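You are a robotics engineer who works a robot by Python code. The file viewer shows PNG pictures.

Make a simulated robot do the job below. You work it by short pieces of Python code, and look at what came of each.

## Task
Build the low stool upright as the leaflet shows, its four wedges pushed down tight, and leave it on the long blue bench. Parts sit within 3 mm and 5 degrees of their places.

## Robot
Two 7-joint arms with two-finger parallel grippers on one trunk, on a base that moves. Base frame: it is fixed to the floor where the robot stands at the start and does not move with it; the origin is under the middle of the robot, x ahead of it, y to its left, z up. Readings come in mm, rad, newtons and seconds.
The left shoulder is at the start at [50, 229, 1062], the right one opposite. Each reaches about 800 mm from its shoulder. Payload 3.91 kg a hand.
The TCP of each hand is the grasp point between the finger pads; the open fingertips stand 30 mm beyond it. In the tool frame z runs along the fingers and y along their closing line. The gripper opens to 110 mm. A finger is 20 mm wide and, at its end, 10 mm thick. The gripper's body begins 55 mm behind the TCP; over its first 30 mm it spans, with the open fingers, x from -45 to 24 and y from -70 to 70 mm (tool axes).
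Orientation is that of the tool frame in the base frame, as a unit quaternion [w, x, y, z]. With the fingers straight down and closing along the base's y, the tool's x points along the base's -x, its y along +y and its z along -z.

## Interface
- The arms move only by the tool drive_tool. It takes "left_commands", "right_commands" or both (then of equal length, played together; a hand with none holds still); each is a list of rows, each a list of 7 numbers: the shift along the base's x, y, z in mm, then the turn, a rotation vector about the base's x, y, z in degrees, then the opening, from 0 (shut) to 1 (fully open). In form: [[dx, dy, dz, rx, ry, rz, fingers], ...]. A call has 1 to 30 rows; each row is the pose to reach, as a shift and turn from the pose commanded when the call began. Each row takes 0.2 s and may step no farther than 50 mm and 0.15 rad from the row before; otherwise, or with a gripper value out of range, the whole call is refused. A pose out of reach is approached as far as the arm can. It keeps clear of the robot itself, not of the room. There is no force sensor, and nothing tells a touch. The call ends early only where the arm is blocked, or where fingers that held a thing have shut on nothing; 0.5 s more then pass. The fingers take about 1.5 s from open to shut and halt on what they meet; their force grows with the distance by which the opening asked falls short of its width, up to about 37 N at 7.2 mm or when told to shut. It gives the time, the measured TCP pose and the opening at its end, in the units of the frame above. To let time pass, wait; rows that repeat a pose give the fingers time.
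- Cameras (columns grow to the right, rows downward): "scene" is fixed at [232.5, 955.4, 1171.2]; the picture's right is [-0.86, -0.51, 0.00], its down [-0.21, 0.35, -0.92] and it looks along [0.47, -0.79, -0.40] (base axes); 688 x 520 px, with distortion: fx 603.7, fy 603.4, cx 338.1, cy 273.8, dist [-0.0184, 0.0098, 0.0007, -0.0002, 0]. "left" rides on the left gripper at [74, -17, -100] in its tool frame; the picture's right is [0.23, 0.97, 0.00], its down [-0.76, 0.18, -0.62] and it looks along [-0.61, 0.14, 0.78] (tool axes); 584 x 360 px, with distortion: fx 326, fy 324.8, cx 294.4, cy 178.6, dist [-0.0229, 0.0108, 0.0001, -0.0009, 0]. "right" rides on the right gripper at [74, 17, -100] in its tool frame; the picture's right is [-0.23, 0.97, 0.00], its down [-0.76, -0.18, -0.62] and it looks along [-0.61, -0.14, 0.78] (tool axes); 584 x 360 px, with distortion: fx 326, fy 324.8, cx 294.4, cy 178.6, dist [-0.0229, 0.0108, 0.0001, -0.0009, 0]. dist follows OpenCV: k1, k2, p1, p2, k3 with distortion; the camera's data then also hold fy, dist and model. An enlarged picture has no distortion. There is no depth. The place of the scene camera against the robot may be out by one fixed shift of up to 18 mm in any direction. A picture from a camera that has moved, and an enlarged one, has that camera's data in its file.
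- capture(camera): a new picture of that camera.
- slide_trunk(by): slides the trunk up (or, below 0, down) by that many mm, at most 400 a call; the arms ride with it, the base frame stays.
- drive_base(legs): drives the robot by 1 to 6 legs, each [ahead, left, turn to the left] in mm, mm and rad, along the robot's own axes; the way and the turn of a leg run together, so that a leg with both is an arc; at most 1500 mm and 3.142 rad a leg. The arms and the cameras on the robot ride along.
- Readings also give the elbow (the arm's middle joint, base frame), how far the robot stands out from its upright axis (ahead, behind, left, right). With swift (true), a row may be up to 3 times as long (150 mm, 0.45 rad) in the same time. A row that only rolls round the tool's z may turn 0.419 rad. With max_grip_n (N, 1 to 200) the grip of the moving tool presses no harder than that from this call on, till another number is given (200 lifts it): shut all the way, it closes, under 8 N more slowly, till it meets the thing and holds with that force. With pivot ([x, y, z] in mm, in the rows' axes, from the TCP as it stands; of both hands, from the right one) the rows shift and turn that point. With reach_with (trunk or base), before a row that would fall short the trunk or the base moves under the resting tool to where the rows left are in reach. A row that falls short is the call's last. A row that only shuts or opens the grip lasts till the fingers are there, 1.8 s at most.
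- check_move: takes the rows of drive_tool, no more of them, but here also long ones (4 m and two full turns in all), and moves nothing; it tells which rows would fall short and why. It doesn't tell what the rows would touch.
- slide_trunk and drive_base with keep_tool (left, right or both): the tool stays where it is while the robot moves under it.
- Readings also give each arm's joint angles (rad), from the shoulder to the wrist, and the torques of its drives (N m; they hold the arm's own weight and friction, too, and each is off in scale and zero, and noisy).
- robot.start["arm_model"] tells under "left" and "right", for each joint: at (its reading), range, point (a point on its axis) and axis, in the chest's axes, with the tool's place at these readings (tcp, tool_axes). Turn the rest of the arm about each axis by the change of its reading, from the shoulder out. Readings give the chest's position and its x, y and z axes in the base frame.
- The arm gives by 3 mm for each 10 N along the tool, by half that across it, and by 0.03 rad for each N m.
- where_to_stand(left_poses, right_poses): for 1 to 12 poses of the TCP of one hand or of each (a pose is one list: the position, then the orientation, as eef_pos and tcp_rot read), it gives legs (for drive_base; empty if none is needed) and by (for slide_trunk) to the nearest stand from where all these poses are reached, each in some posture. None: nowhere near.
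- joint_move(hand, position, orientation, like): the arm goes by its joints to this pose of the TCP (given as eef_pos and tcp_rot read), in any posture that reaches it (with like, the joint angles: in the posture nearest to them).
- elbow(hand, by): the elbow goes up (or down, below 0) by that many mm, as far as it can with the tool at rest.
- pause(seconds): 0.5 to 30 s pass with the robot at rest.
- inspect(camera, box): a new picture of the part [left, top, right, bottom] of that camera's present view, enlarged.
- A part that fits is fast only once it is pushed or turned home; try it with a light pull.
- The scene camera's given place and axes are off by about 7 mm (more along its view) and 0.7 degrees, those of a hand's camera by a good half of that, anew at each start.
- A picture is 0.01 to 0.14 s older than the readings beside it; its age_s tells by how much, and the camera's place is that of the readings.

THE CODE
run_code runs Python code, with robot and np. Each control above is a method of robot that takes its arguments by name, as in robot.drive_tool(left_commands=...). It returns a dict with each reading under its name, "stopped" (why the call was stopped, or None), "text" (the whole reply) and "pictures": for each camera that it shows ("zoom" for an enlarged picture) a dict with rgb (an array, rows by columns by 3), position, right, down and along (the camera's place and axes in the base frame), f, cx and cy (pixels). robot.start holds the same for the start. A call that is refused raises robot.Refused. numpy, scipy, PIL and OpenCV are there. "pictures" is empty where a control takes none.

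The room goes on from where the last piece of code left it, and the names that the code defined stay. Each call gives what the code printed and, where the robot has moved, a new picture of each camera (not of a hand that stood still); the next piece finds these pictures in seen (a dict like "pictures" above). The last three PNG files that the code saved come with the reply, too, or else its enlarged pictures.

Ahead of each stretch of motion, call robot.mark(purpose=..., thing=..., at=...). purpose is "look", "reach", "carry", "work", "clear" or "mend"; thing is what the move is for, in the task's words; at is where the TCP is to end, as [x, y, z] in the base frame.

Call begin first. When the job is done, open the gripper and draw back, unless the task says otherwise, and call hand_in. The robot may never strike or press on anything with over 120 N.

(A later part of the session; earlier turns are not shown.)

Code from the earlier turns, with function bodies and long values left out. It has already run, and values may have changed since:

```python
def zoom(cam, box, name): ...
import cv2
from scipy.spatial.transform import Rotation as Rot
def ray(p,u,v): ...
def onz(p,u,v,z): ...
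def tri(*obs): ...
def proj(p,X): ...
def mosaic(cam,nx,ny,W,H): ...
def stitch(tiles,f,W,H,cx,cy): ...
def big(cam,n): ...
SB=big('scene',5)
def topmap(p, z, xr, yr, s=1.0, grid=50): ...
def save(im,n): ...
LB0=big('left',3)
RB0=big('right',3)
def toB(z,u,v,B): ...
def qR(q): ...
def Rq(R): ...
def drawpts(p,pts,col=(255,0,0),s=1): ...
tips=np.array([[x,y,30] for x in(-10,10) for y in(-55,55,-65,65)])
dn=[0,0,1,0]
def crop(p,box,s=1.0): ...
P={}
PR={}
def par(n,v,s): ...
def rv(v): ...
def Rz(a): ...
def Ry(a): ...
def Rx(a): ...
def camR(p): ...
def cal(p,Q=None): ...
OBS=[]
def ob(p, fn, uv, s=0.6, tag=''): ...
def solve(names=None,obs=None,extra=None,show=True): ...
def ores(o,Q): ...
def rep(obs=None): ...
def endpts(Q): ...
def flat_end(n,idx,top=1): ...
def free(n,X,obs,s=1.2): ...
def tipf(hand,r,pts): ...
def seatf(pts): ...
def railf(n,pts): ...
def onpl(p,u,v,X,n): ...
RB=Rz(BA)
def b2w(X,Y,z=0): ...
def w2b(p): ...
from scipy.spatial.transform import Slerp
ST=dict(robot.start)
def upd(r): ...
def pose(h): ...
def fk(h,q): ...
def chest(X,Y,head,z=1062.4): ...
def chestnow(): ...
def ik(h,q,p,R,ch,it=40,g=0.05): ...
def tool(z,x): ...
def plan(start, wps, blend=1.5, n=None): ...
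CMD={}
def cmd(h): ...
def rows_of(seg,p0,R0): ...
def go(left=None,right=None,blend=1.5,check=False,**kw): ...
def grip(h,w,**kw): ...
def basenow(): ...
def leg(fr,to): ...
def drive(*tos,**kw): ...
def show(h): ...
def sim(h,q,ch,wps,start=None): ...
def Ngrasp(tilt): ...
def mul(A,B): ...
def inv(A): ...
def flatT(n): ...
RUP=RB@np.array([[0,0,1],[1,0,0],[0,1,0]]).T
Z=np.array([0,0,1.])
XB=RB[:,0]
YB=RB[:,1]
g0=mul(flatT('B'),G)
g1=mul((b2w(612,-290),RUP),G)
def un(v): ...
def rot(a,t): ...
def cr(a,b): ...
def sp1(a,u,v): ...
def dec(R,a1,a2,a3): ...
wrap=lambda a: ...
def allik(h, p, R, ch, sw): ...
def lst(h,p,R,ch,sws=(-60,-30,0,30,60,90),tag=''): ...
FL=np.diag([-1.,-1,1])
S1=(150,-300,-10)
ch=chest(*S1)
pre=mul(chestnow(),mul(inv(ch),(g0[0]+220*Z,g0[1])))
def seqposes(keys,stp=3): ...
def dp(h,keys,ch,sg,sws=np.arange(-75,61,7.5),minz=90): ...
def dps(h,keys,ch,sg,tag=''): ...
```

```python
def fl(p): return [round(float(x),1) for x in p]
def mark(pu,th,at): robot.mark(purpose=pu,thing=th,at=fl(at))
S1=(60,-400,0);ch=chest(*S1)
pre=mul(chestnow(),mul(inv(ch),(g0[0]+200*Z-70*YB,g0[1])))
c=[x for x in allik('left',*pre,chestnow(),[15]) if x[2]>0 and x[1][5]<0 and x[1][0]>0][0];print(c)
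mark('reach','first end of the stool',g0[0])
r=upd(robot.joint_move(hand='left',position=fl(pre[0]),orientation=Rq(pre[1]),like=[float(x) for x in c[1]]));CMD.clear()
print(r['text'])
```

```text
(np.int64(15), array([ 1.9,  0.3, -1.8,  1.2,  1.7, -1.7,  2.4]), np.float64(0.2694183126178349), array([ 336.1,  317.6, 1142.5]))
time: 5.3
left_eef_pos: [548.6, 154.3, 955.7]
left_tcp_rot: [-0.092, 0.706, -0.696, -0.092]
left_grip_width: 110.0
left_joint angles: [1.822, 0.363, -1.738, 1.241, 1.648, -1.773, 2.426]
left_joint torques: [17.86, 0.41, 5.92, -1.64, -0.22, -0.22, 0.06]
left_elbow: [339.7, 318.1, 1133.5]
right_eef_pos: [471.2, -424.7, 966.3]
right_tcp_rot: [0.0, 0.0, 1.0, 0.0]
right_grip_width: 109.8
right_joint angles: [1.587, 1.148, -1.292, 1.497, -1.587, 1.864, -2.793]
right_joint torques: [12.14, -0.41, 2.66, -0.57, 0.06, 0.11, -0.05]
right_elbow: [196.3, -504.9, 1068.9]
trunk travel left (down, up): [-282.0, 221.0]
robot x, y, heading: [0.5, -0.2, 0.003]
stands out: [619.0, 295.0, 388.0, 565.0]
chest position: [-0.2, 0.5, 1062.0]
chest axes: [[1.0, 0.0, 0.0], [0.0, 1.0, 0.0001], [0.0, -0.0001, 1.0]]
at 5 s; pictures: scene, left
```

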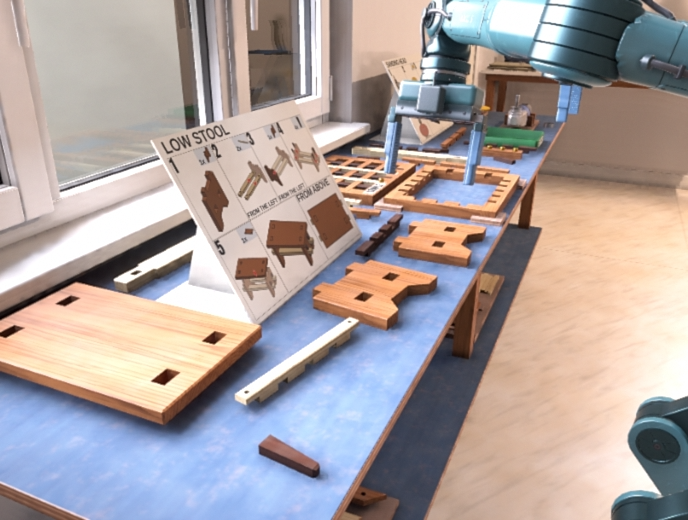

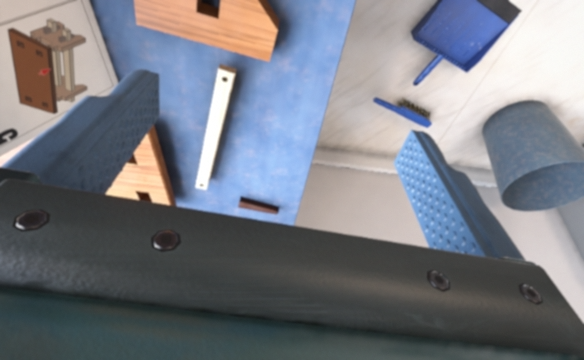

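```python
PICS={}
def shot(cam,name,n=3):
    if cam=='scene': p=big(cam,n)
    else:
        W,H=584,360;tiles=[]
        for j in range(int(np.ceil(n*2/3))):
            for i in range(n):
                b=[max(0,int(i*W/n)-3),max(0,int(j*H/n)-3),min(W,int((i+1)*W/n)+3),min(H,int((j+1)*H/n)+3)]
                tiles.append(robot.inspect(camera=cam,box=b)['pictures']['zoom'])
        p=stitch(tiles,326*n,W*n,int(np.ceil(n*2/3))*H,294.4*n,178.6*n)
        p['id']='_p'+name;par(p['id'],[0]*6,[.4,.4,.4,.08,.08,.08])
    p['cam']=cam;p['st']={k:v for k,v in ST.items() if k not in('pictures','arm_model')};PICS[name]=p
    return p
def zs(box,name):
    p=robot.inspect(camera='scene',box=[int(b) for b in box])['pictures']['zoom'];p['cam']='scene';p['st']={k:v for k,v in ST.items() if k not in('pictures','arm_model')};PICS[name]=p;return p
pl=dict(seen['left'],cam='left');c=cal(pl)
print('dustpan',[onz(c,u,v,10)[:2] for u,v in[(411,35),(467,72),(521,11),(440,0),(414,85)]],'brush',onz(c,374,99,10),onz(c,430,124,10),'bin',onz(c,525,100,0),onz(c,483,128,0))
L1=shot('left','L1');save(L1['rgb'],'a.png')
s1=zs([375,105,490,192],'s1');s2=zs([380,125,495,212],'s2')
save(drawpts(cal(s1),pose('left')[0]+tips@pose('left')[1].T),'b.png')
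print({k:v for k,v in L1.items() if k not in('rgb','st')})
```

```text
dustpan [array([126. , 518.7]), array([-129.1,  587.7]), array([-147.4,  361.7]), array([ 99.6, 398. ]), array([ 18.3, 689.1])] brush [130.4 790.4  10. ] [-142.4  843.1   10. ] bin [-419.3  637.5    0. ] [-368.3  806.5    0. ]
{'position': array([ 566.9,   56.9, 1032.7]), 'right': array([-1. , -0.2, -0.1]), 'down': array([-0.2,  0.6,  0.8]), 'along': array([-0.2,  0.8, -0.6]), 'f': 978, 'cx': 883.1999999999999, 'cy': 535.8, 'id': '_pL1', 'cam': 'left'}
at 5 s; pictures: a.png, b.png
```

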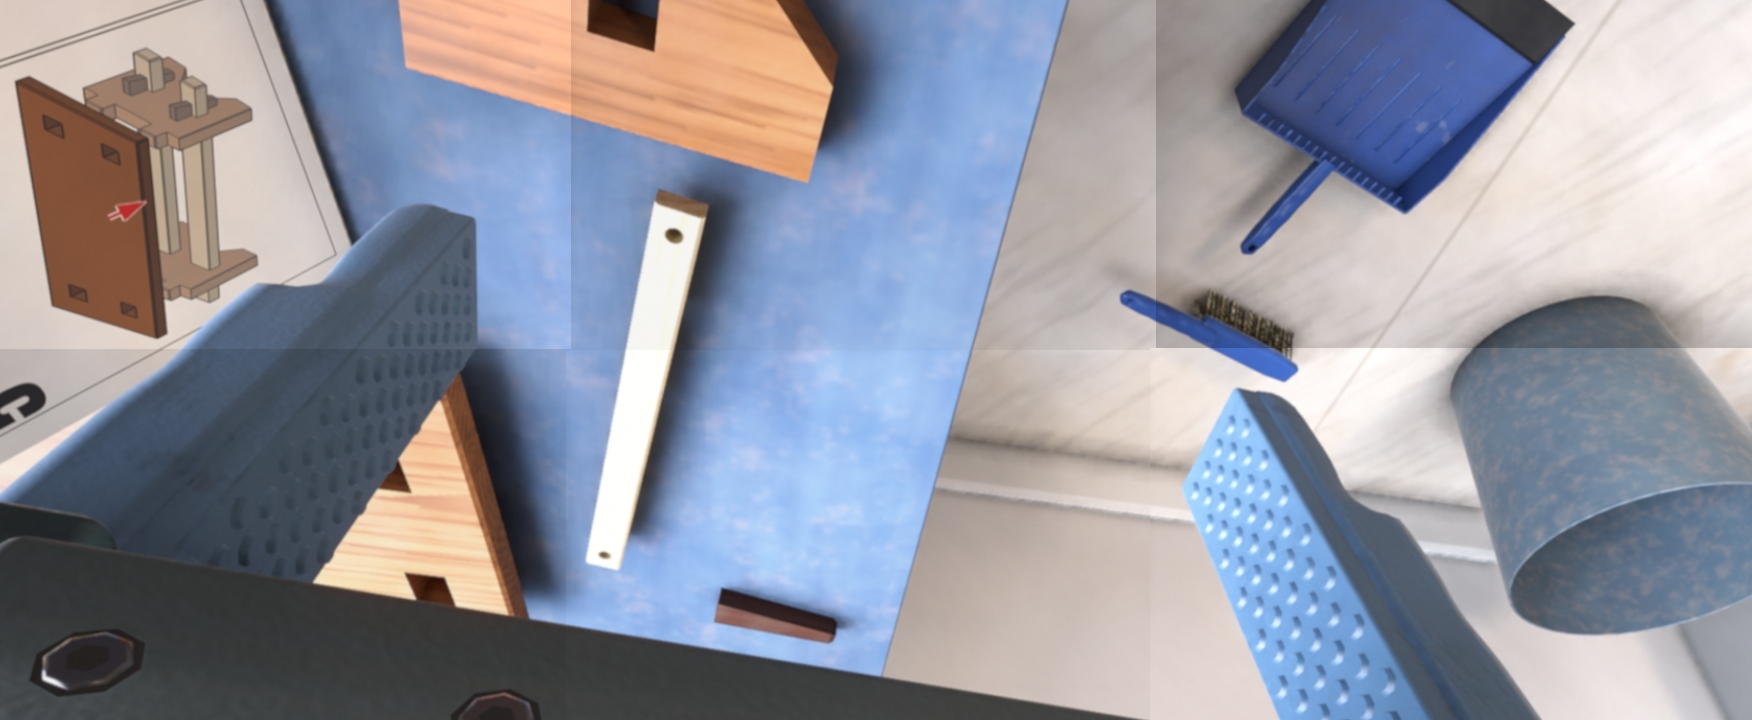

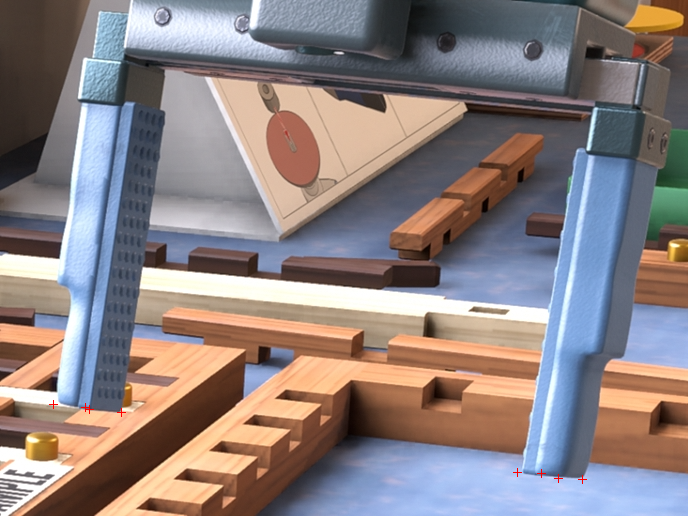

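```python
from scipy.ndimage import map_coordinates, gaussian_filter1d
def prism(loops,z0,z1,skip=(),skipv=()):
    V=np.vstack(loops);n=len(V);E=[];o=0
    for l in loops:
        for i in range(len(l)):
            a,b=o+i,o+(i+1)%len(l)
            if a not in skip:E+=[(a,b),(a+n,b+n)]
            if a not in skipv:E.append((a,a+n))
        o+=len(l)
    return dict(V=np.vstack([np.c_[V,np.full(n,z0)],np.c_[V,np.full(n,z1)]]),E=E,loops=loops,z=(z0,z1))
def mEnd(Q):
    e=endpts(Q)[:,::-1];return prism([e[:16],e[16:20],e[20:]],0,Q['end'][2],skip=(5,15,8,12),skipv=(8,9,12,13))
def rect(a,b,c,d): return np.array([[a,c],[b,c],[b,d],[a,d]])
def mRail(Q):
    L,s,W,w,T,a,b,c=Q['rail']
    return prism([np.array([[L,-w],[L,w],[s,w],[s,W],[-s,W],[-s,w],[-L,w],[-L,-w],[-s,-w],[-s,-W],[s,-W],[s,-w]]),rect(a,b,-c,c),rect(-b,-a,-c,c)],0,T,skip=(0,6),skipv=(0,1,6,7))
def mSeat(Q):
    L,W,T,a,b,c,d=Q['seat'];m=prism([rect(-L,L,-W,W),rect(a,b,c,d),rect(a,b,-d,-c),rect(-b,-a,c,d),rect(-b,-a,-d,-c)],-T,0,skipv=(0,1,2,3))
    m['E']=[e for e in m['E'] if not(20<=e[0]<24)];return m
par('wedge',[69,21,11.5,11,73],3)
def mWedge(Q):
    l,h,t,T,L=Q['wedge'];return prism([np.array([[0,0],[l,0],[l,t],[0,h]])],-T/2,T/2,skip=(1,),skipv=(1,2))
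def inside(m,T,X):
    Lc=(X-T[0])@T[1];ok=(Lc[...,2]>m['z'][0]+.05)&(Lc[...,2]<m['z'][1]-.05);pts=Lc[ok][:,:2];c=np.zeros(len(pts),bool)
    for l in m['loops']:
        for a,b in zip(l,np.roll(l,-1,0)):
            if a[1]!=b[1]: c^=((a[1]>pts[:,1])!=(b[1]>pts[:,1]))&(pts[:,0]<(b[0]-a[0])*(pts[:,1]-a[1])/(b[1]-a[1])+a[0])
    ok[ok]=c;return ok
def handocc(st):
    o=[]
    for h in('left','right'):
        T=(np.array(st[h+'_eef_pos']),qR(st[h+'_tcp_rot']));w=st[h+'_grip_width']/2
        o+=[(prism([rect(-12,12,w,w+12),rect(-12,12,-w-12,-w)],-55,31.5),T),(prism([rect(-13,13,w,w+17),rect(-13,13,-w-17,-w)],-55,3),T),(prism([rect(-24,25,-58,58)],-110,-53),T),(prism([rect(-45,40,-40,40)],-230,-110),T),(prism([rect(-45,0,-22,22)],-110,-55),T)]
    return o
def edgeobs(p,mf,Tf,occ=(),w=6,step=3.,s=None,tag='',thr=2.0,add=True,filt=None):
    c=cal(p);m=mf(P);T=Tf(P);V=m['V']@T[1].T+T[0];I=[];J=[];t=[]
    for a,b in m['E']:
        l=np.linalg.norm(V[a]-V[b])
        if l<3.5:continue
        for x in np.linspace(1.5/l,1-1.5/l,int(np.clip(l/step,2,14))):I.append(a);J.append(b);t.append(x)
    I,J,t=np.array(I),np.array(J),np.array(t)[:,None];X=V[I]*(1-t)+V[J]*t
    D=c['position']-X;dist=np.linalg.norm(D,axis=1);D/=dist[:,None]
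    ss=np.r_[np.arange(.6,30,.6),np.arange(30,450,2.5)];XS=X[:,None]+D[:,None]*np.minimum(ss[None,:],dist[:,None]-15)[...,None]
    vis=np.ones(len(X),bool)
    for mo,To in [(m,T)]+list(occ)+handocc(p.get('st',robot.start)): vis&=~inside(mo,To,XS).any(1)
    if filt: vis&=filt(m['V'][I]*(1-t)+m['V'][J]*t)
    uv=proj(c,X);e=proj(c,X+(V[J]-V[I])*.01)-uv;nrm=np.c_[-e[:,1],e[:,0]]/np.linalg.norm(e,axis=1)[:,None]
    Hh,Ww=p['rgb'].shape[:2];vis&=(uv[:,0]>w+3)&(uv[:,0]<Ww-w-3)&(uv[:,1]>w+3)&(uv[:,1]<Hh-w-3)&((X-c['position'])@c['along']>10)
    I,J,t,uv,nrm=I[vis],J[vis],t[vis],uv[vis],nrm[vis]
    if len(I)==0: return None
    ds=np.arange(-w-3,w+3.01,.25);img=p['rgb'].astype(np.float32);tg=np.c_[nrm[:,1],-nrm[:,0]];G=0
    for ch_ in range(3):
        pr=0
        for k in(-2,0,2):
            q=uv[:,None]+nrm[:,None]*ds[None,:,None]+k*tg[:,None];pr=pr+map_coordinates(img[...,ch_],[q[...,1],q[...,0]],order=1,mode='nearest')/3
        G=G+(gaussian_filter1d(pr,4,axis=1,order=1)*4)**2
    G=np.sqrt(G)[:,12:-12];ds=ds[12:-12];k=(G*(1-.3*(ds/w)**2)*(G>=np.roll(G,1,1))*(G>=np.roll(G,-1,1))).argmax(1);g=G[np.arange(len(k)),k];ok=(g>thr*2)&(k>0)&(k<len(ds)-1)
    I,J,t=I[ok],J[ok],t[ok];uvm=(uv+nrm*ds[k][:,None])[ok]
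    if len(I)==0: return None
    def fn(Q):
        T=Tf(Q);V=mf(Q)['V']@T[1].T+T[0];return V[I]*(1-t)+V[J]*t
    o=({k:v for k,v in p.items() if k not in('rgb','st')},fn,np.c_[uvm,nrm[ok]],s or (0.25 if p['cam']=='scene' else 0.8),tag)
    if add: OBS.append(o)
    return o
def overlay(p,items,obs=(),s=1,box=None):
    if box is not None or s!=1:
        box=box or [0,0,p['rgb'].shape[1],p['rgb'].shape[0]];q=crop(p,box,s)
    else: q=p;box=[0,0]
    c=cal(q);im=q['rgb'].copy();ov=im.copy()
    for m,T in items:
        V=m['V']@T[1].T+T[0];d=(V-c['position'])@c['along'];uv=proj(c,V)
        for a,b in m['E']:
            if d[a]>10 and d[b]>10: cv2.line(ov,tuple((uv[a]*16).astype(int)),tuple((uv[b]*16).astype(int)),(0,255,0),1,cv2.LINE_AA,4)
    im=cv2.addWeighted(ov,.6,im,.4,0)
    for o in obs:
        if o:
            for u,v in (o[2][:,:2]-box[:2])*s: cv2.circle(im,(int(round(u)),int(round(v))),1,(255,0,0),-1)
    return im
def fT(n): return lambda Q:(np.array([Q[n][0],Q[n][1],Q['zb'][0]+(Q[n][3] if len(Q[n])>3 else 0)]),Rz(Q[n][2]))
ob(L1,lambda Q:Q['_h1'],[(604,555)],1.2,'h1');ob(L1,lambda Q:Q['_h2'],[(674,236)],1.2,'h2')
ob(L1,lambda Q:Q['_w1'],[(714,622)],1.5,'w1')
ob(L1,flat_end('A',[0,1,15,16,19]),[(808,183),(833,87),(406,68),(656,52),(587,32)],1.5,'A')
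solve()
mark('reach','first end of the stool',g0[0])
drive(S1);show('left')
```

```text
scene [-0.11 12.19  4.63 -0.52  0.27 -0.08] +- [1.11 1.38 2.03 0.04 0.08 0.05]
left [ 2.96  4.08  3.78  0.36  0.36 -0.24] +- [0.59 0.94 1.13 0.09 0.12 0.08]
right [-0.97  0.5   0.83 -0.26 -0.   -0.04] +- [0.72 1.01 1.28 0.2  0.19 0.07]
zb [720.38] +- [1.4]
end [ 89.46 129.89  19.44  54.12  29.52  25.62  34.49  64.99 148.54  29.89
  59.77  54.84  74.88] +- [0.22 0.32 0.13 0.2  0.25 0.17 0.22 0.25 0.37 0.22 0.22 0.18 0.21]
A [555.17 167.75  -2.11] +- [0.42 0.56 0.1 ]
B [ 546.56 -112.26    7.  ] +- [0.64 0.9  0.1 ]
tip [ 9.75 30.15] +- [0.26 1.23]
seat [169.01 104.39  18.73 119.41 140.14  34.64  65.22] +- [0.63 0.43 0.44 0.41 0.47 0.14 0.2 ]
Sp [843.34 507.17   6.29  34.16] +- [1.15 1.08 0.1  0.45]
rail [183.98 119.52  21.79  14.93  19.48 137.86 155.93   5.95] +- [0.63 0.51 0.35 0.31 0.33 0.58 0.6  0.26]
R1 [1007.79  180.35   94.72] +- [1.82 1.26 0.43]
R2 [ 967.65 -732.05    6.95] +- [2.16 3.33 0.39]
wedge [69.  21.  11.5 11.  73. ] +- [3. 3. 3. 3. 3.]
base [  55.9 -401.5   -0.2]
left tcp_b [ 606.6 -252.8  235.1] w 110.0 q [ 1.82  0.36 -1.74  1.24  1.65 -1.77  2.42] elbow_b [396.5 -84.  409.3] chest z 1061.7
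at 9 s; pictures: scene, right, left
```

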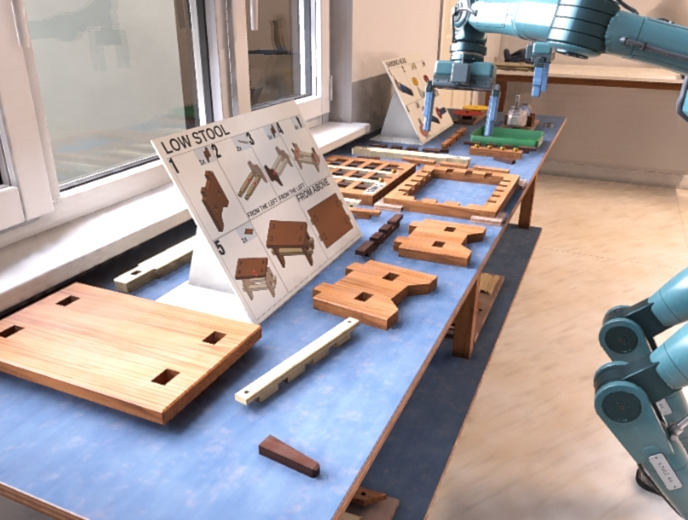

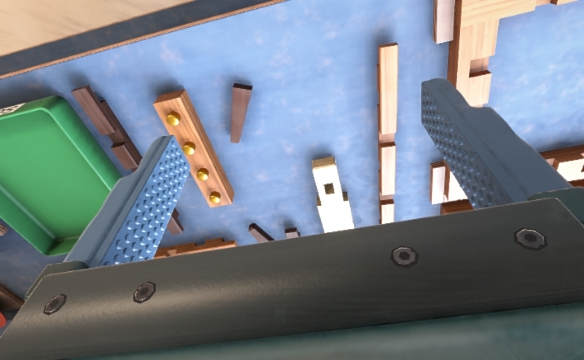

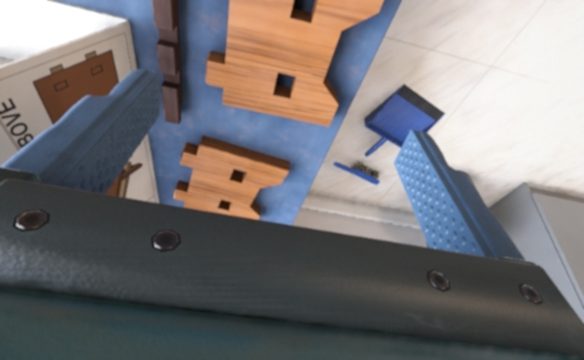

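```python
import time
L2=shot('left','L2');R2p=shot('right','R2p')
LB0['id']='_pL0';par('_pL0',[0]*6,[.4,.4,.4,.08,.08,.08]);RB0['id']='_pR0';par('_pR0',[0]*6,[.4,.4,.4,.08,.08,.08])
EJ=[(SB,mEnd,'A'),(SB,mEnd,'B'),(SB,mSeat,'Sp'),(LB0,mEnd,'A'),(LB0,mSeat,'Sp'),(RB0,mEnd,'B'),(L1,mEnd,'A'),(L1,mSeat,'Sp'),(L2,mEnd,'A'),(L2,mEnd,'B'),(R2p,mRail,'R2')]
base_obs=[o for o in OBS if o[4] not in('A','Ab','B','Bb','seat holes')]
t0=time.time()
for w in (7,4):
    OBS[:]=base_obs
    eo=[edgeobs(p,m,fT(n),w=w,tag=n) for p,m,n in EJ];solve(show=(w==4))
print(time.time()-t0);rep([e for e in eo if e])
for k in P:
    if k.startswith('_p') and len(P[k])==6:print(k,np.array2string(P[k],precision=2))
save(overlay(L2,[(mEnd(P),fT('B')(P)),(mEnd(P),fT('A')(P))],eo[8:10],1.6,[450,0,1250,700]),'a.png')
save(overlay(R2p,[],eo[10:],2.5,[650,220,1150,720]),'b.png')
```

```text
scene [-0.6  12.85  3.6  -0.51  0.31 -0.07] +- [0.78 1.17 1.12 0.01 0.05 0.03]
left [ 2.24  4.59  3.07  0.41  0.56 -0.26] +- [0.4  0.85 0.94 0.05 0.07 0.06]
right [-1.02  0.69  0.89 -0.11 -0.01  0.07] +- [0.54 0.89 1.12 0.13 0.12 0.09]
zb [719.63] +- [1.2]
end [ 89.69 130.07  19.77  54.02  29.64  25.95  34.71  65.   152.77  29.89
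  59.94  54.93  75.09] +- [ 0.11  0.15  0.05  0.08  0.09  0.05  0.08  0.1  20.02  0.07  0.08  0.07
  0.09]
A [554.9  167.92  -2.15] +- [0.29 0.36 0.05]
B [ 546.12 -112.45    6.92] +- [0.38 0.41 0.05]
tip [ 9.79 30.22] +- [0.26 1.18]
seat [168.63 103.61  19.28 119.53 139.96  34.74  65.06] +- [0.27 0.19 0.15 0.19 0.22 0.07 0.09]
Sp [843.02 507.9    6.26  34.79] +- [0.59 0.62 0.05 0.15]
rail [183.94 119.33  21.89  14.99  20.22 138.19 155.93   6.4 ] +- [0.4  0.34 0.1  0.06 0.23 0.37 0.37 0.09]
R1 [1007.08  180.96   94.63] +- [1.3  0.74 0.4 ]
R2 [ 966.87 -732.47    7.07] +- [1.07 1.03 0.14]
wedge [69.  21.  11.5 11.  73. ] +- [3. 3. 3. 3. 3.]
5.924849987030029
A scene rms mrad 0.13 max 1.27
B scene rms mrad 0.13 max 0.81
Sp scene rms mrad 0.13 max 0.60
A left rms mrad 0.78 max 3.79
Sp left rms mrad 0.91 max 4.28
B right rms mrad 0.51 max 3.56
A left rms mrad 0.62 max 3.90
Sp left rms mrad 1.37 max 3.91
A left rms mrad 0.59 max 3.63
B left rms mrad 0.40 max 2.89
R2 right rms mrad 0.82 max 3.40
_pL1 [ 0.17 -0.04  0.06 -0.05  0.02 -0.03]
_pL2 [-0.37  0.16 -0.12  0.06  0.05 -0.03]
_pR2p [ 0.03 -0.08  0.11  0.03  0.06  0.06]
_pL0 [-0.01  0.1   0.02  0.03 -0.04  0.06]
_pR0 [-0.09 -0.18 -0.14  0.06 -0.08  0.07]
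at 9 s; pictures: a.png, b.png
```

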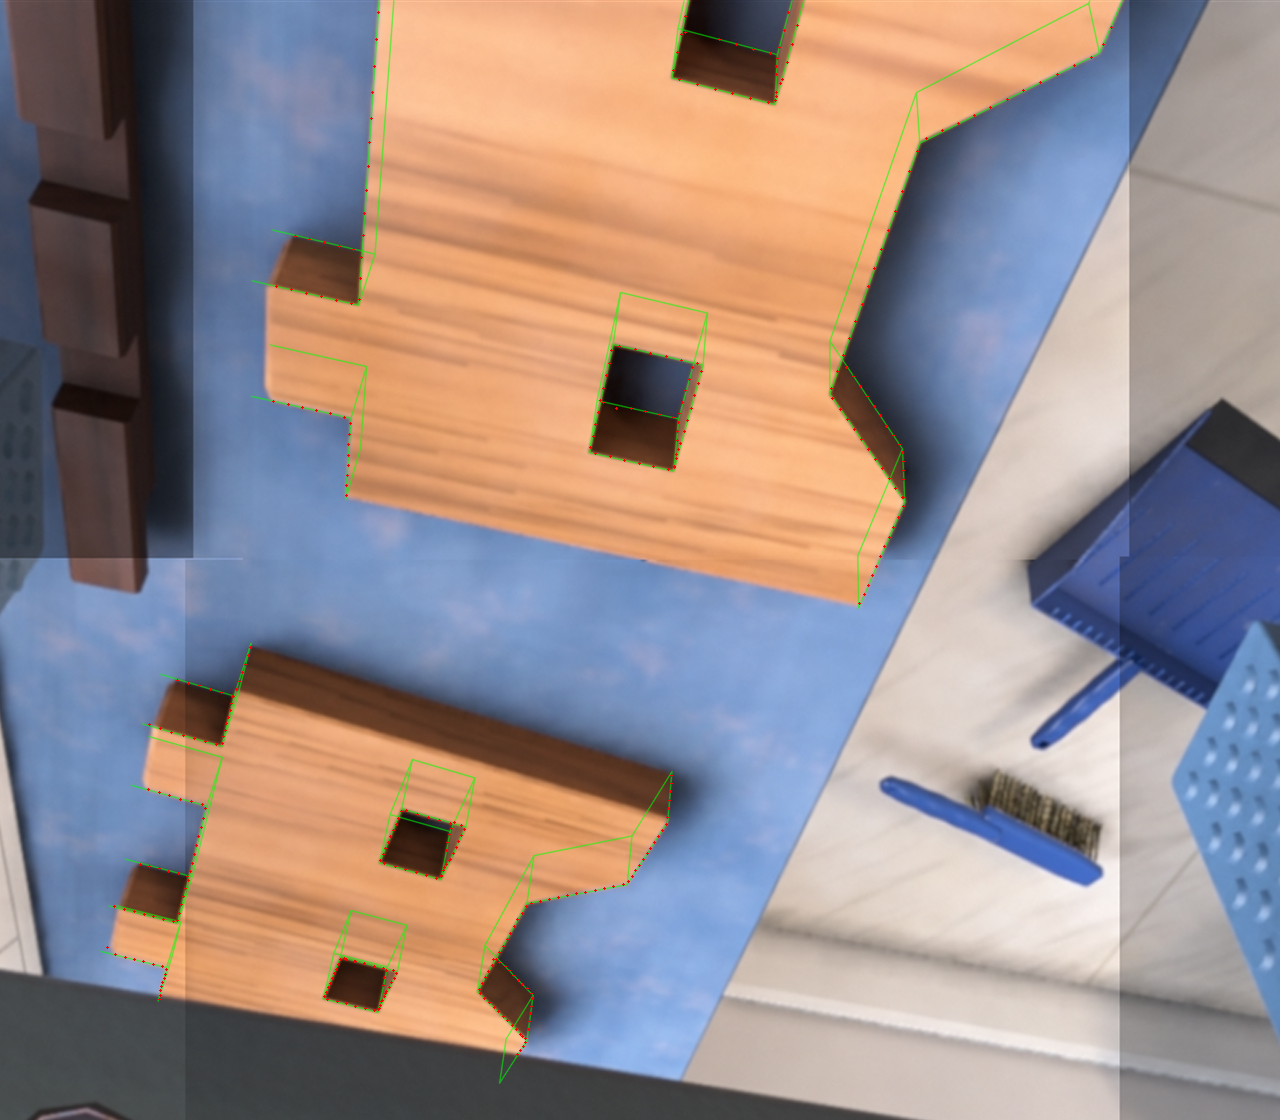

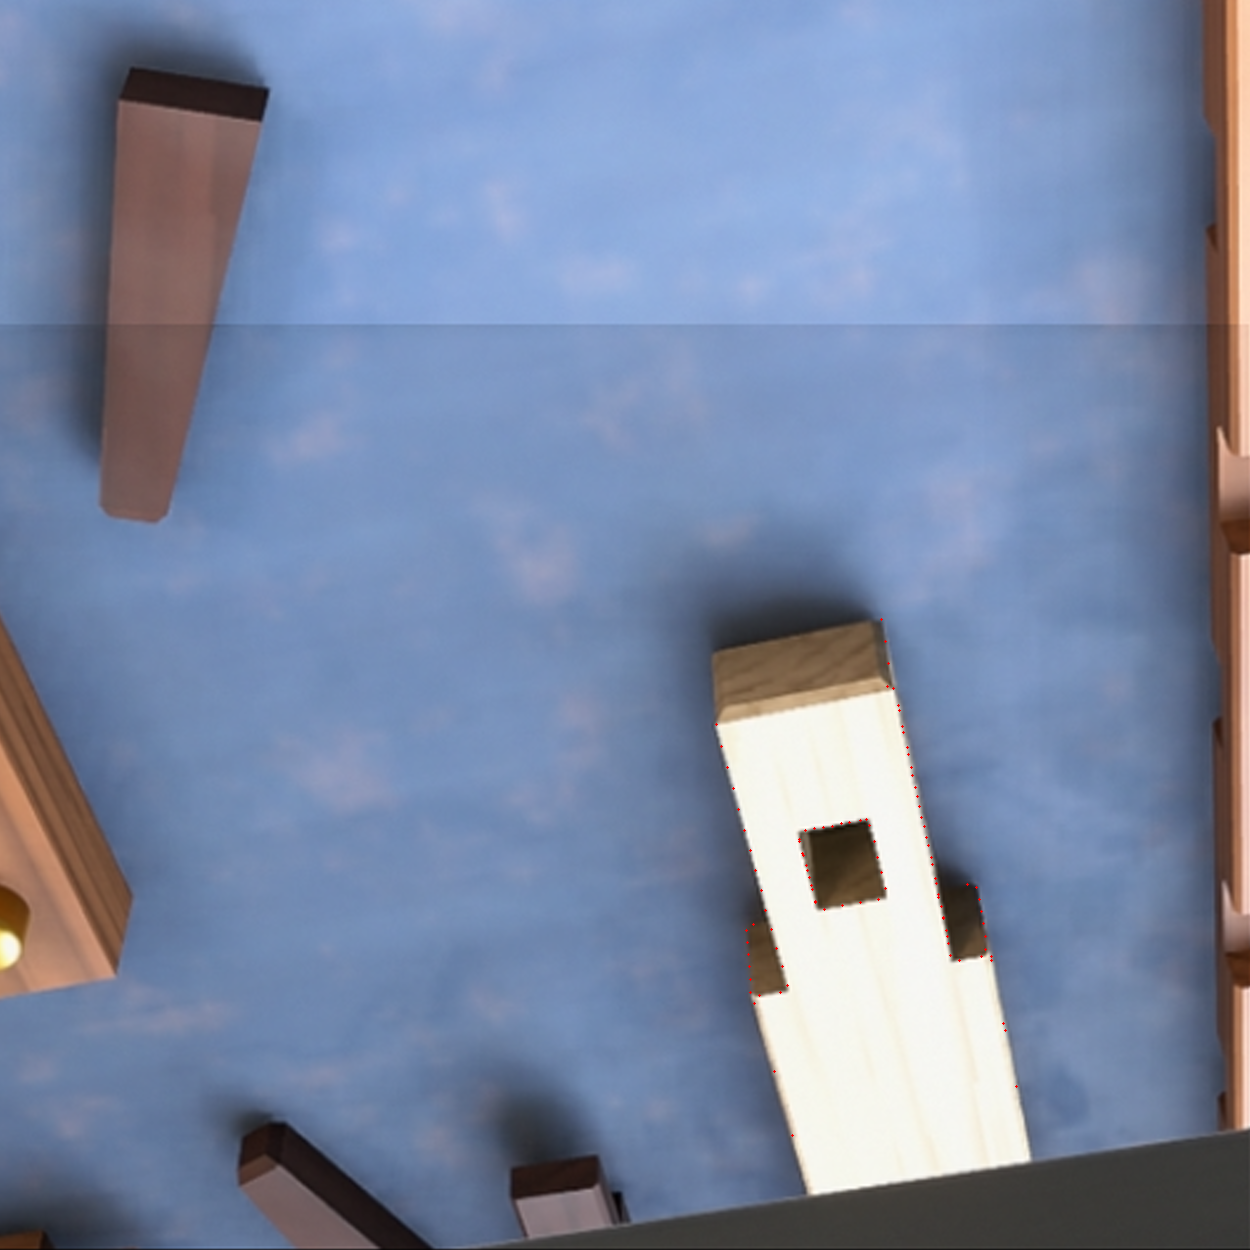

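```python
PR['end'][0][8]=149.3;PR['end'][1][8]=.1;P['end'][8]=149.3
G=Ngrasp(15);g0=mul(flatT('B'),G);TB=(b2w(612,-290),RUP);g1=mul(TB,G)
def mid(Ra,Rb,t): return Slerp([0,1],Rot.from_matrix([Ra,Rb]))(t).as_matrix()
def standup(g0,g1,w): return [(g0[0]+60*Z,g0[1],w,25),((g0[0]+g1[0])/2+85*Z,mid(g0[1],g1[1],.4),w),(g1[0]+30*Z,g1[1],w)]
def lowest(start,wps,m,Tin):
    out=[]
    for p,R,g in plan(start,wps):
        T=mul((p,R),Tin);V=np.array([w2b(v) for v in m['V']@T[1].T+T[0]]);out.append(V[V[:,2].argmin()].round())
    return np.array(out)
print(lowest((*g0,0),standup(g0,g1,0),mEnd(P),inv(G)).T)
app=[(g0[0]-38*g0[1][:,2],g0[1],110)]
print(go(left=app+[(*g0,110)]+standup(g0,g1,110)+[(*g1,110),(g1[0]-50*g1[1][:,2],g1[1],110)],check=True))
go(left=app);show('left')
L3=shot('left','L3');s3=zs([385,185,500,272],'s3')
e3=edgeobs(L3,mEnd,fT('B'),w=10,tag='B');solve();print(P['_pL3']);rep([e3])
save(overlay(L3,[(mEnd(P),fT('B')(P))],[e3]),'a.png');save(drawpts(cal(s3),pose('left')[0]+tips@pose('left')[1].T,s=2),'b.png')
```

```text
[[ 530.  530.  531.  538.  549.  561.  574.  587.  600.  614.  627.  641.
   653.  664.  674.  684.  691.  697.  701.  702.]
 [ -82.  -82.  -82.  -84.  -89.  -96. -105. -115. -127. -140. -153. -167.
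  -183. -199. -216. -234. -252. -270. -285. -290.]
 [   8.   31.   52.   55.   50.   46.   43.   41.   41.   37.   29.   23.
    19.   16.   15.   16.   19.   23.   28.   30.]]
every row is in reach
left tcp_b [ 607.9 -188.6   69.7] w 110.0 q [ 1.57  0.5  -1.86  1.29  1.47 -1.48  2.4 ] elbow_b [390.7 -47.8 337.4] chest z 1059.8
   err [-1.  -0.7 -1.1] [-0.19 -0.05 -0.22]
scene [-0.63 13.06  3.83 -0.5   0.31 -0.09] +- [0.77 1.16 1.01 0.01 0.04 0.03]
left [ 2.24  4.64  3.21  0.44  0.57 -0.25] +- [0.38 0.84 0.93 0.04 0.06 0.05]
right [-0.99  0.69  0.9  -0.11 -0.03  0.07] +- [0.53 0.88 1.12 0.12 0.12 0.09]
zb [719.57] +- [1.18]
end [ 89.7  130.02  19.79  54.04  29.78  25.95  34.82  65.05 149.3   29.83
  59.99  54.87  75.11] +- [0.1  0.13 0.04 0.07 0.07 0.04 0.05 0.08 0.1  0.04 0.07 0.06 0.08]
A [554.84 167.91  -2.14] +- [0.27 0.34 0.05]
B [ 546.11 -112.52    6.92] +- [0.35 0.39 0.05]
tip [ 9.78 30.3 ] +- [0.26 1.19]
seat [168.53 103.58  19.27 119.45 139.87  34.73  65.05] +- [0.25 0.18 0.15 0.17 0.19 0.06 0.09]
Sp [842.77 507.91   6.27  34.78] +- [0.53 0.55 0.05 0.15]
rail [183.94 119.34  21.89  14.99  20.26 138.2  155.94   6.4 ] +- [0.39 0.34 0.09 0.06 0.23 0.36 0.36 0.09]
R1 [1006.77  181.07   94.64] +- [1.25 0.71 0.4 ]
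R2 [ 966.89 -732.66    7.06] +- [0.99 1.02 0.14]
wedge [69.  21.  11.5 11.  73. ] +- [3. 3. 3. 3. 3.]
[-0.   0.2  0.1  0.   0.   0.1]
B left rms mrad 0.33 max 2.91
at 11 s; pictures: scene, left, a.png, b.png
```

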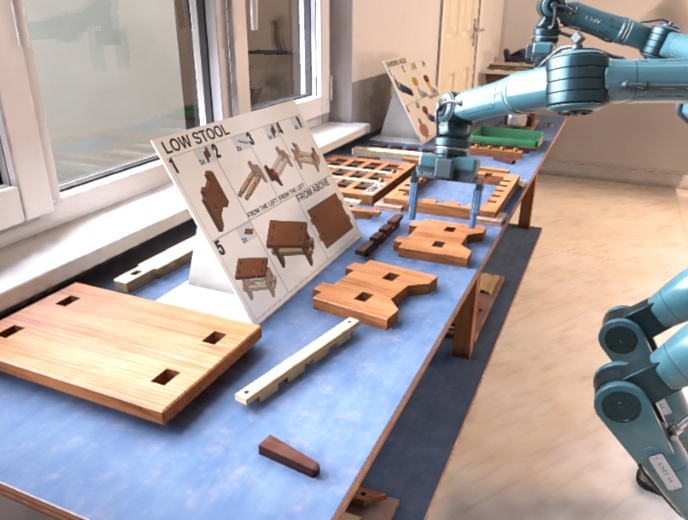

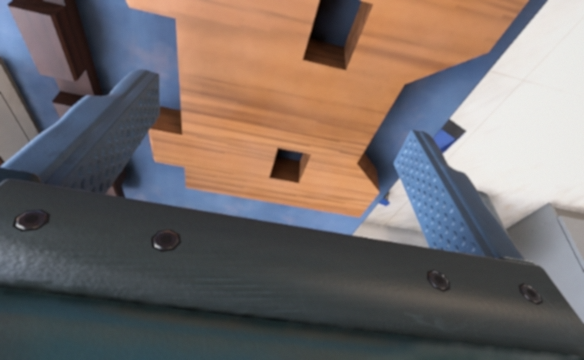

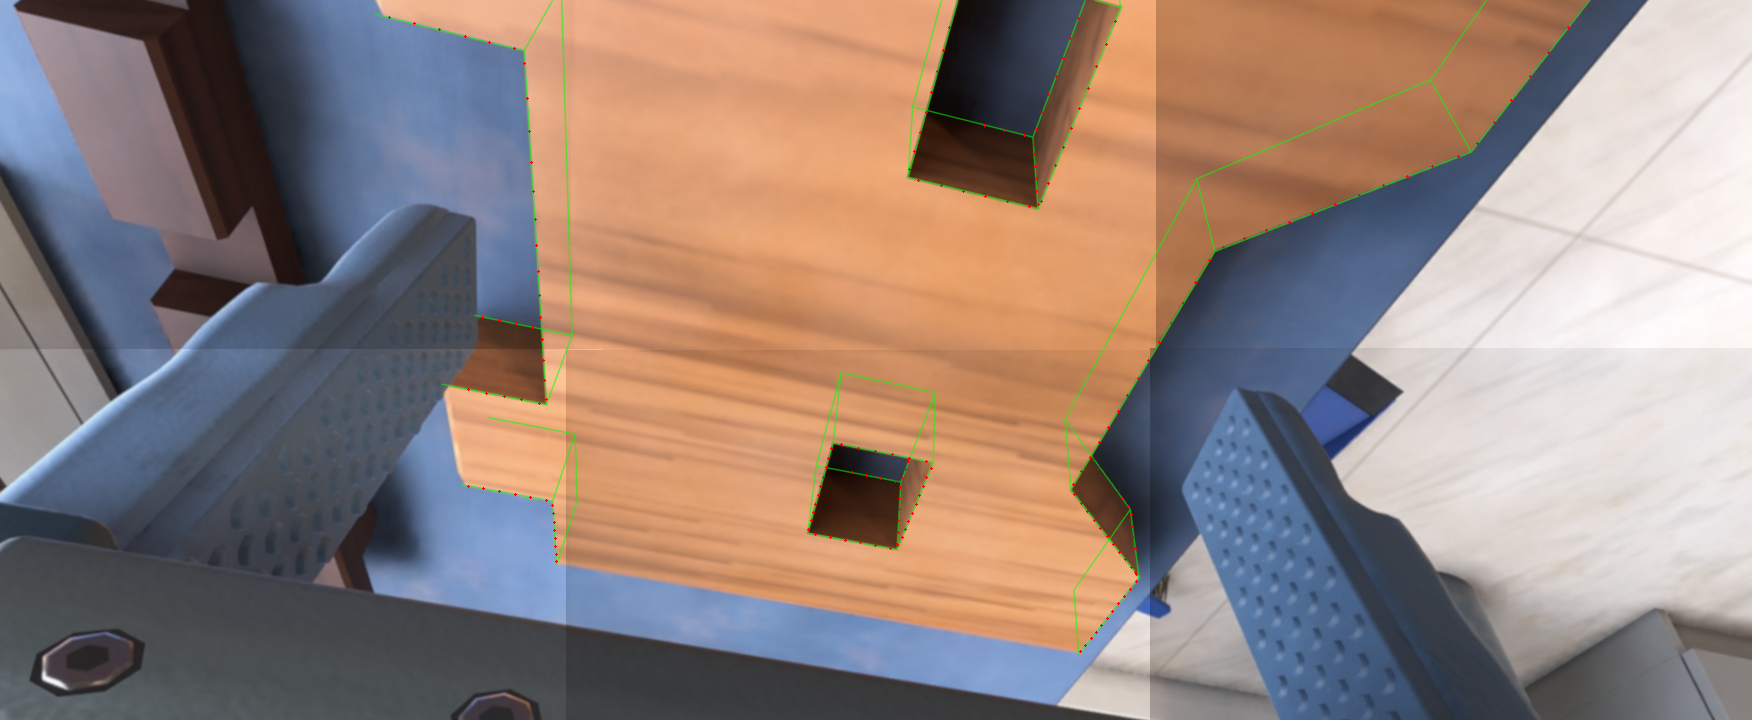

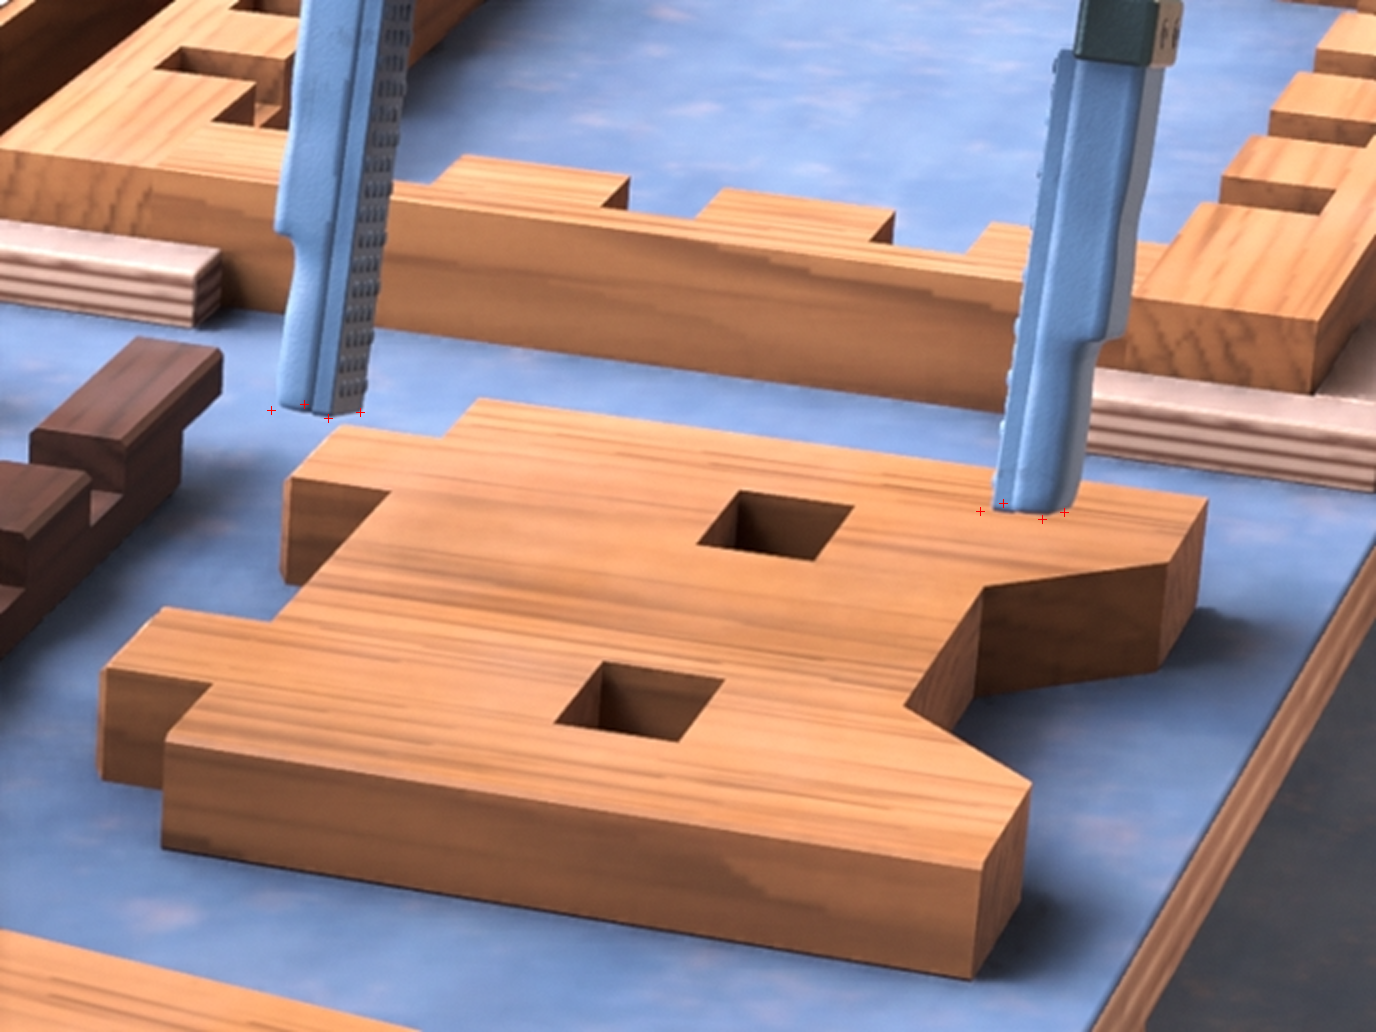

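```python
for o in OBS:
    if o[4].startswith('tip'): print(o[4],o[0]['cam'],ores(o,P).round(1).tolist())
def mount(p,h):
    s=p['st'];T=(np.array(s[h+'_eef_pos']),qR(s[h+'_tcp_rot']));return mul(inv(T),(np.array(p['position']),camR(p)))
for p in (L1,L2,L3):
    m=mount(p,'left');print(np.array2string(m[0],precision=2),np.array2string(Rot.from_matrix(m[1]).as_rotvec(degrees=True),precision=2))
print(mul(inv(flatT('B')),pose('left'))[0], G[0])
```

```text
tipL scene [[0.1, -1.0], [-0.2, -0.3]]
tipR scene [[-1.3, -0.3]]
tipL left [[7.3, -2.2], [5.6, 0.8], [0.1, -3.6], [-1.2, -3.4]]
tipR right [[0.7, -2.3], [3.6, 2.4], [-1.5, 0.3], [-1.8, 0.8]]
[ 74.48 -17.07 -99.56] [-32.42 -25.74  73.91]
[ 74.35 -16.54 -99.39] [-32.59 -25.79  73.95]
[  74.32  -17.31 -100.63] [-32.62 -25.79  73.82]
[ 77.1 -18.2  69.7] [78.  -7.8 34.1]
at 11 s; pictures: none, as the robot has not moved
```

```python
g0=mul(flatT('B'),G);g0=(g0[0]+1.2*XB+0.8*Z,g0[1])
go(left=[(*g0,110,12)]);show('left')
grip('left',0)
assert 99<ST['left_grip_width']<106
mark('carry','first end of the stool',g1[0])
go(left=[(g0[0]+70*Z,g0[1],0,25),((g0[0]+g1[0])/2+100*Z,mid(g0[1],g1[1],.4),0),(g1[0]+50*Z,mid(g0[1],g1[1],.9),0),(g1[0]+20*Z,g1[1],0,20)]);show('left')
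L4=shot('left','L4');s4=zs([390,140,505,227],'s4')
save(overlay(L4,[(mEnd(P),mul(pose('left'),inv(G)))]),'a.png');save(overlay(s4,[(mEnd(P),mul(pose('left'),inv(G)))],s=1.5),'b.png')
```

```text
left tcp_b [ 610.3 -178.1   35. ] w 110.0 q [ 1.5   0.5  -1.87  1.25  1.43 -1.42  2.38] elbow_b [388.6 -46.6 313.8] chest z 1059.8
   err [0.4 0.1 0.2] [-0.27 -0.11 -0.4 ]
left width 103.8
left tcp_b [ 605.  -255.9   96.9] w 103.8 q [ 0.61  0.66 -0.71  1.24  2.5  -1.01 -0.13] elbow_b [264.9   1.7 143.6] chest z 1063.6
   err [ 0.8  0.  -1.1] [ 0.01 -0.08  0.18]
at 18 s; pictures: scene, left, a.png, b.png
```

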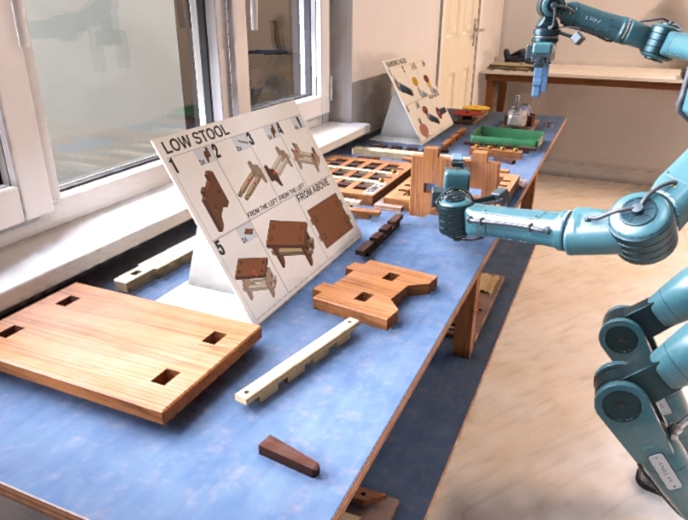

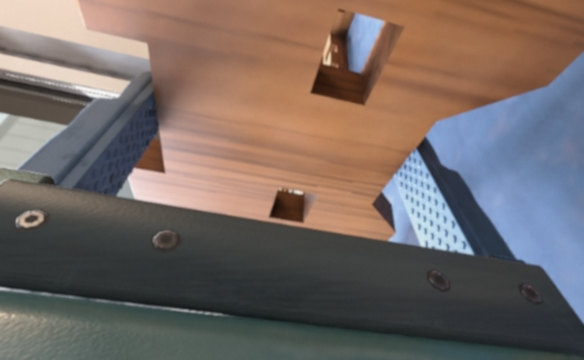

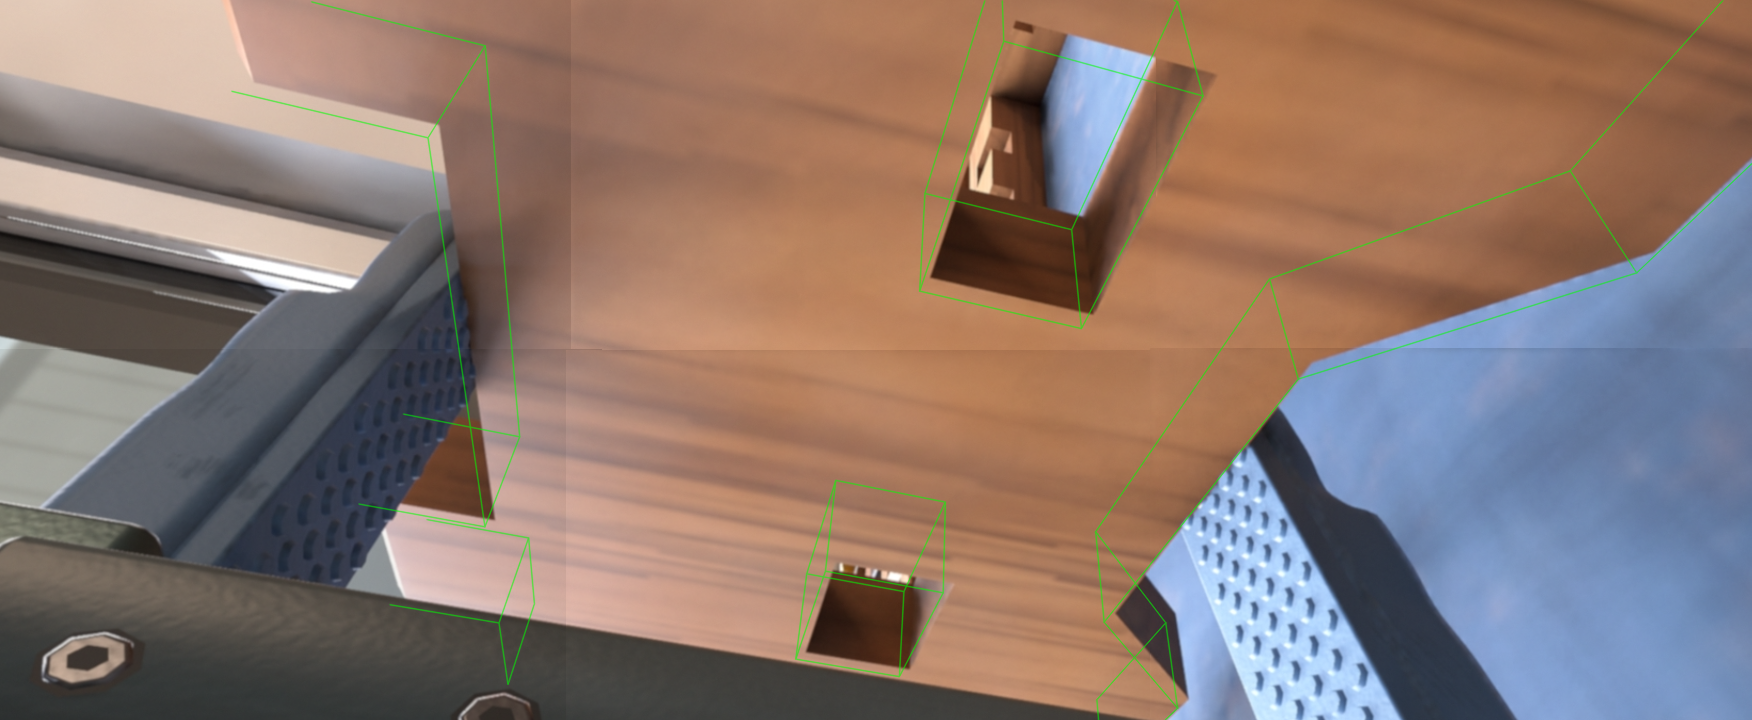

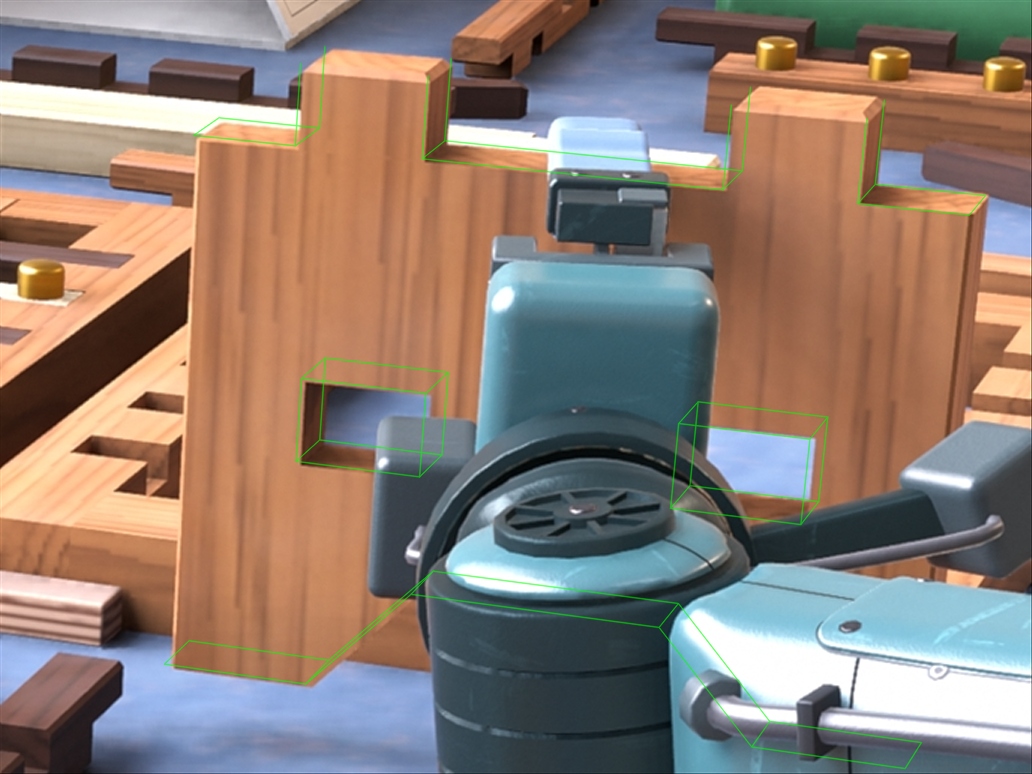

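```python
T6={}
def f6(n): return lambda Q:(T6[n][0]+RB@Q[n][:3],RB@rv(Q[n][3:])@RB.T@T6[n][1])
def fit6(n,mf,T0,pics,ws=(20,8,4),occ=(),sig=(3,3,3,2,2,2),keep=True,filt=None,extra_obs=()):
    T6[n]=T0;par(n,[0]*6,sig);ids=[p['id'] for p in pics if 'id' in p]
    if extra_obs: solve([n],list(extra_obs),show=False)
    for w in ws:
        eo=[edgeobs(p,mf,f6(n),occ,w=w if p['cam']!='scene' else max(3,int(w*.6)),tag=n,add=False,filt=filt) for p in pics]
        solve([n]+ids,[e for e in eo if e]+list(extra_obs),show=False)
    if keep: OBS.extend([e for e in eo if e])
    print(n,np.array2string(P[n],precision=2),'| pic shifts',*[np.array2string(P[i],precision=2) for i in ids],'| n,med',[(len(e[2]),round(float(np.median(abs(ores(e,P)))),2)) for e in eo if e])
    return f6(n)(P),eo
def ang(R,R0): return np.array2string(RB.T@Rot.from_matrix(R@R0.T).as_rotvec(degrees=True),precision=2)
Tb,eo=fit6('_B4',mEnd,mul(pose('left'),inv(G)),[L4,s4],ws=(24,10,4))
solve(show=False);Tb=f6('_B4')(P)
for k in('scene','left','zb','_pL4'):print(k,np.array2string(P[k],precision=2))
print(w2b(Tb[0]),ang(Tb[1],RUP),'tool in end',mul(inv(Tb),pose('left'))[0])
```

```text
_B4 [-1.27 -1.02 -0.56 -0.08  0.37  0.16] | pic shifts [-0.59  0.33  0.4  -0.03 -0.05  0.03] | n,med [(142, 0.48), (147, 0.05)]
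scene [-0.96 13.38  4.37 -0.5   0.34 -0.08]
left [ 2.36  4.46  3.59  0.44  0.54 -0.22]
zb [719.27]
_pL4 [-0.27  0.27  0.09 -0.03 -0.01  0.02]
[ 611.5 -291.2   18.3] [-0.06  0.3   0.3 ] tool in end [79.  -6.7 35.2]
at 18 s; pictures: none, as the robot has not moved
```

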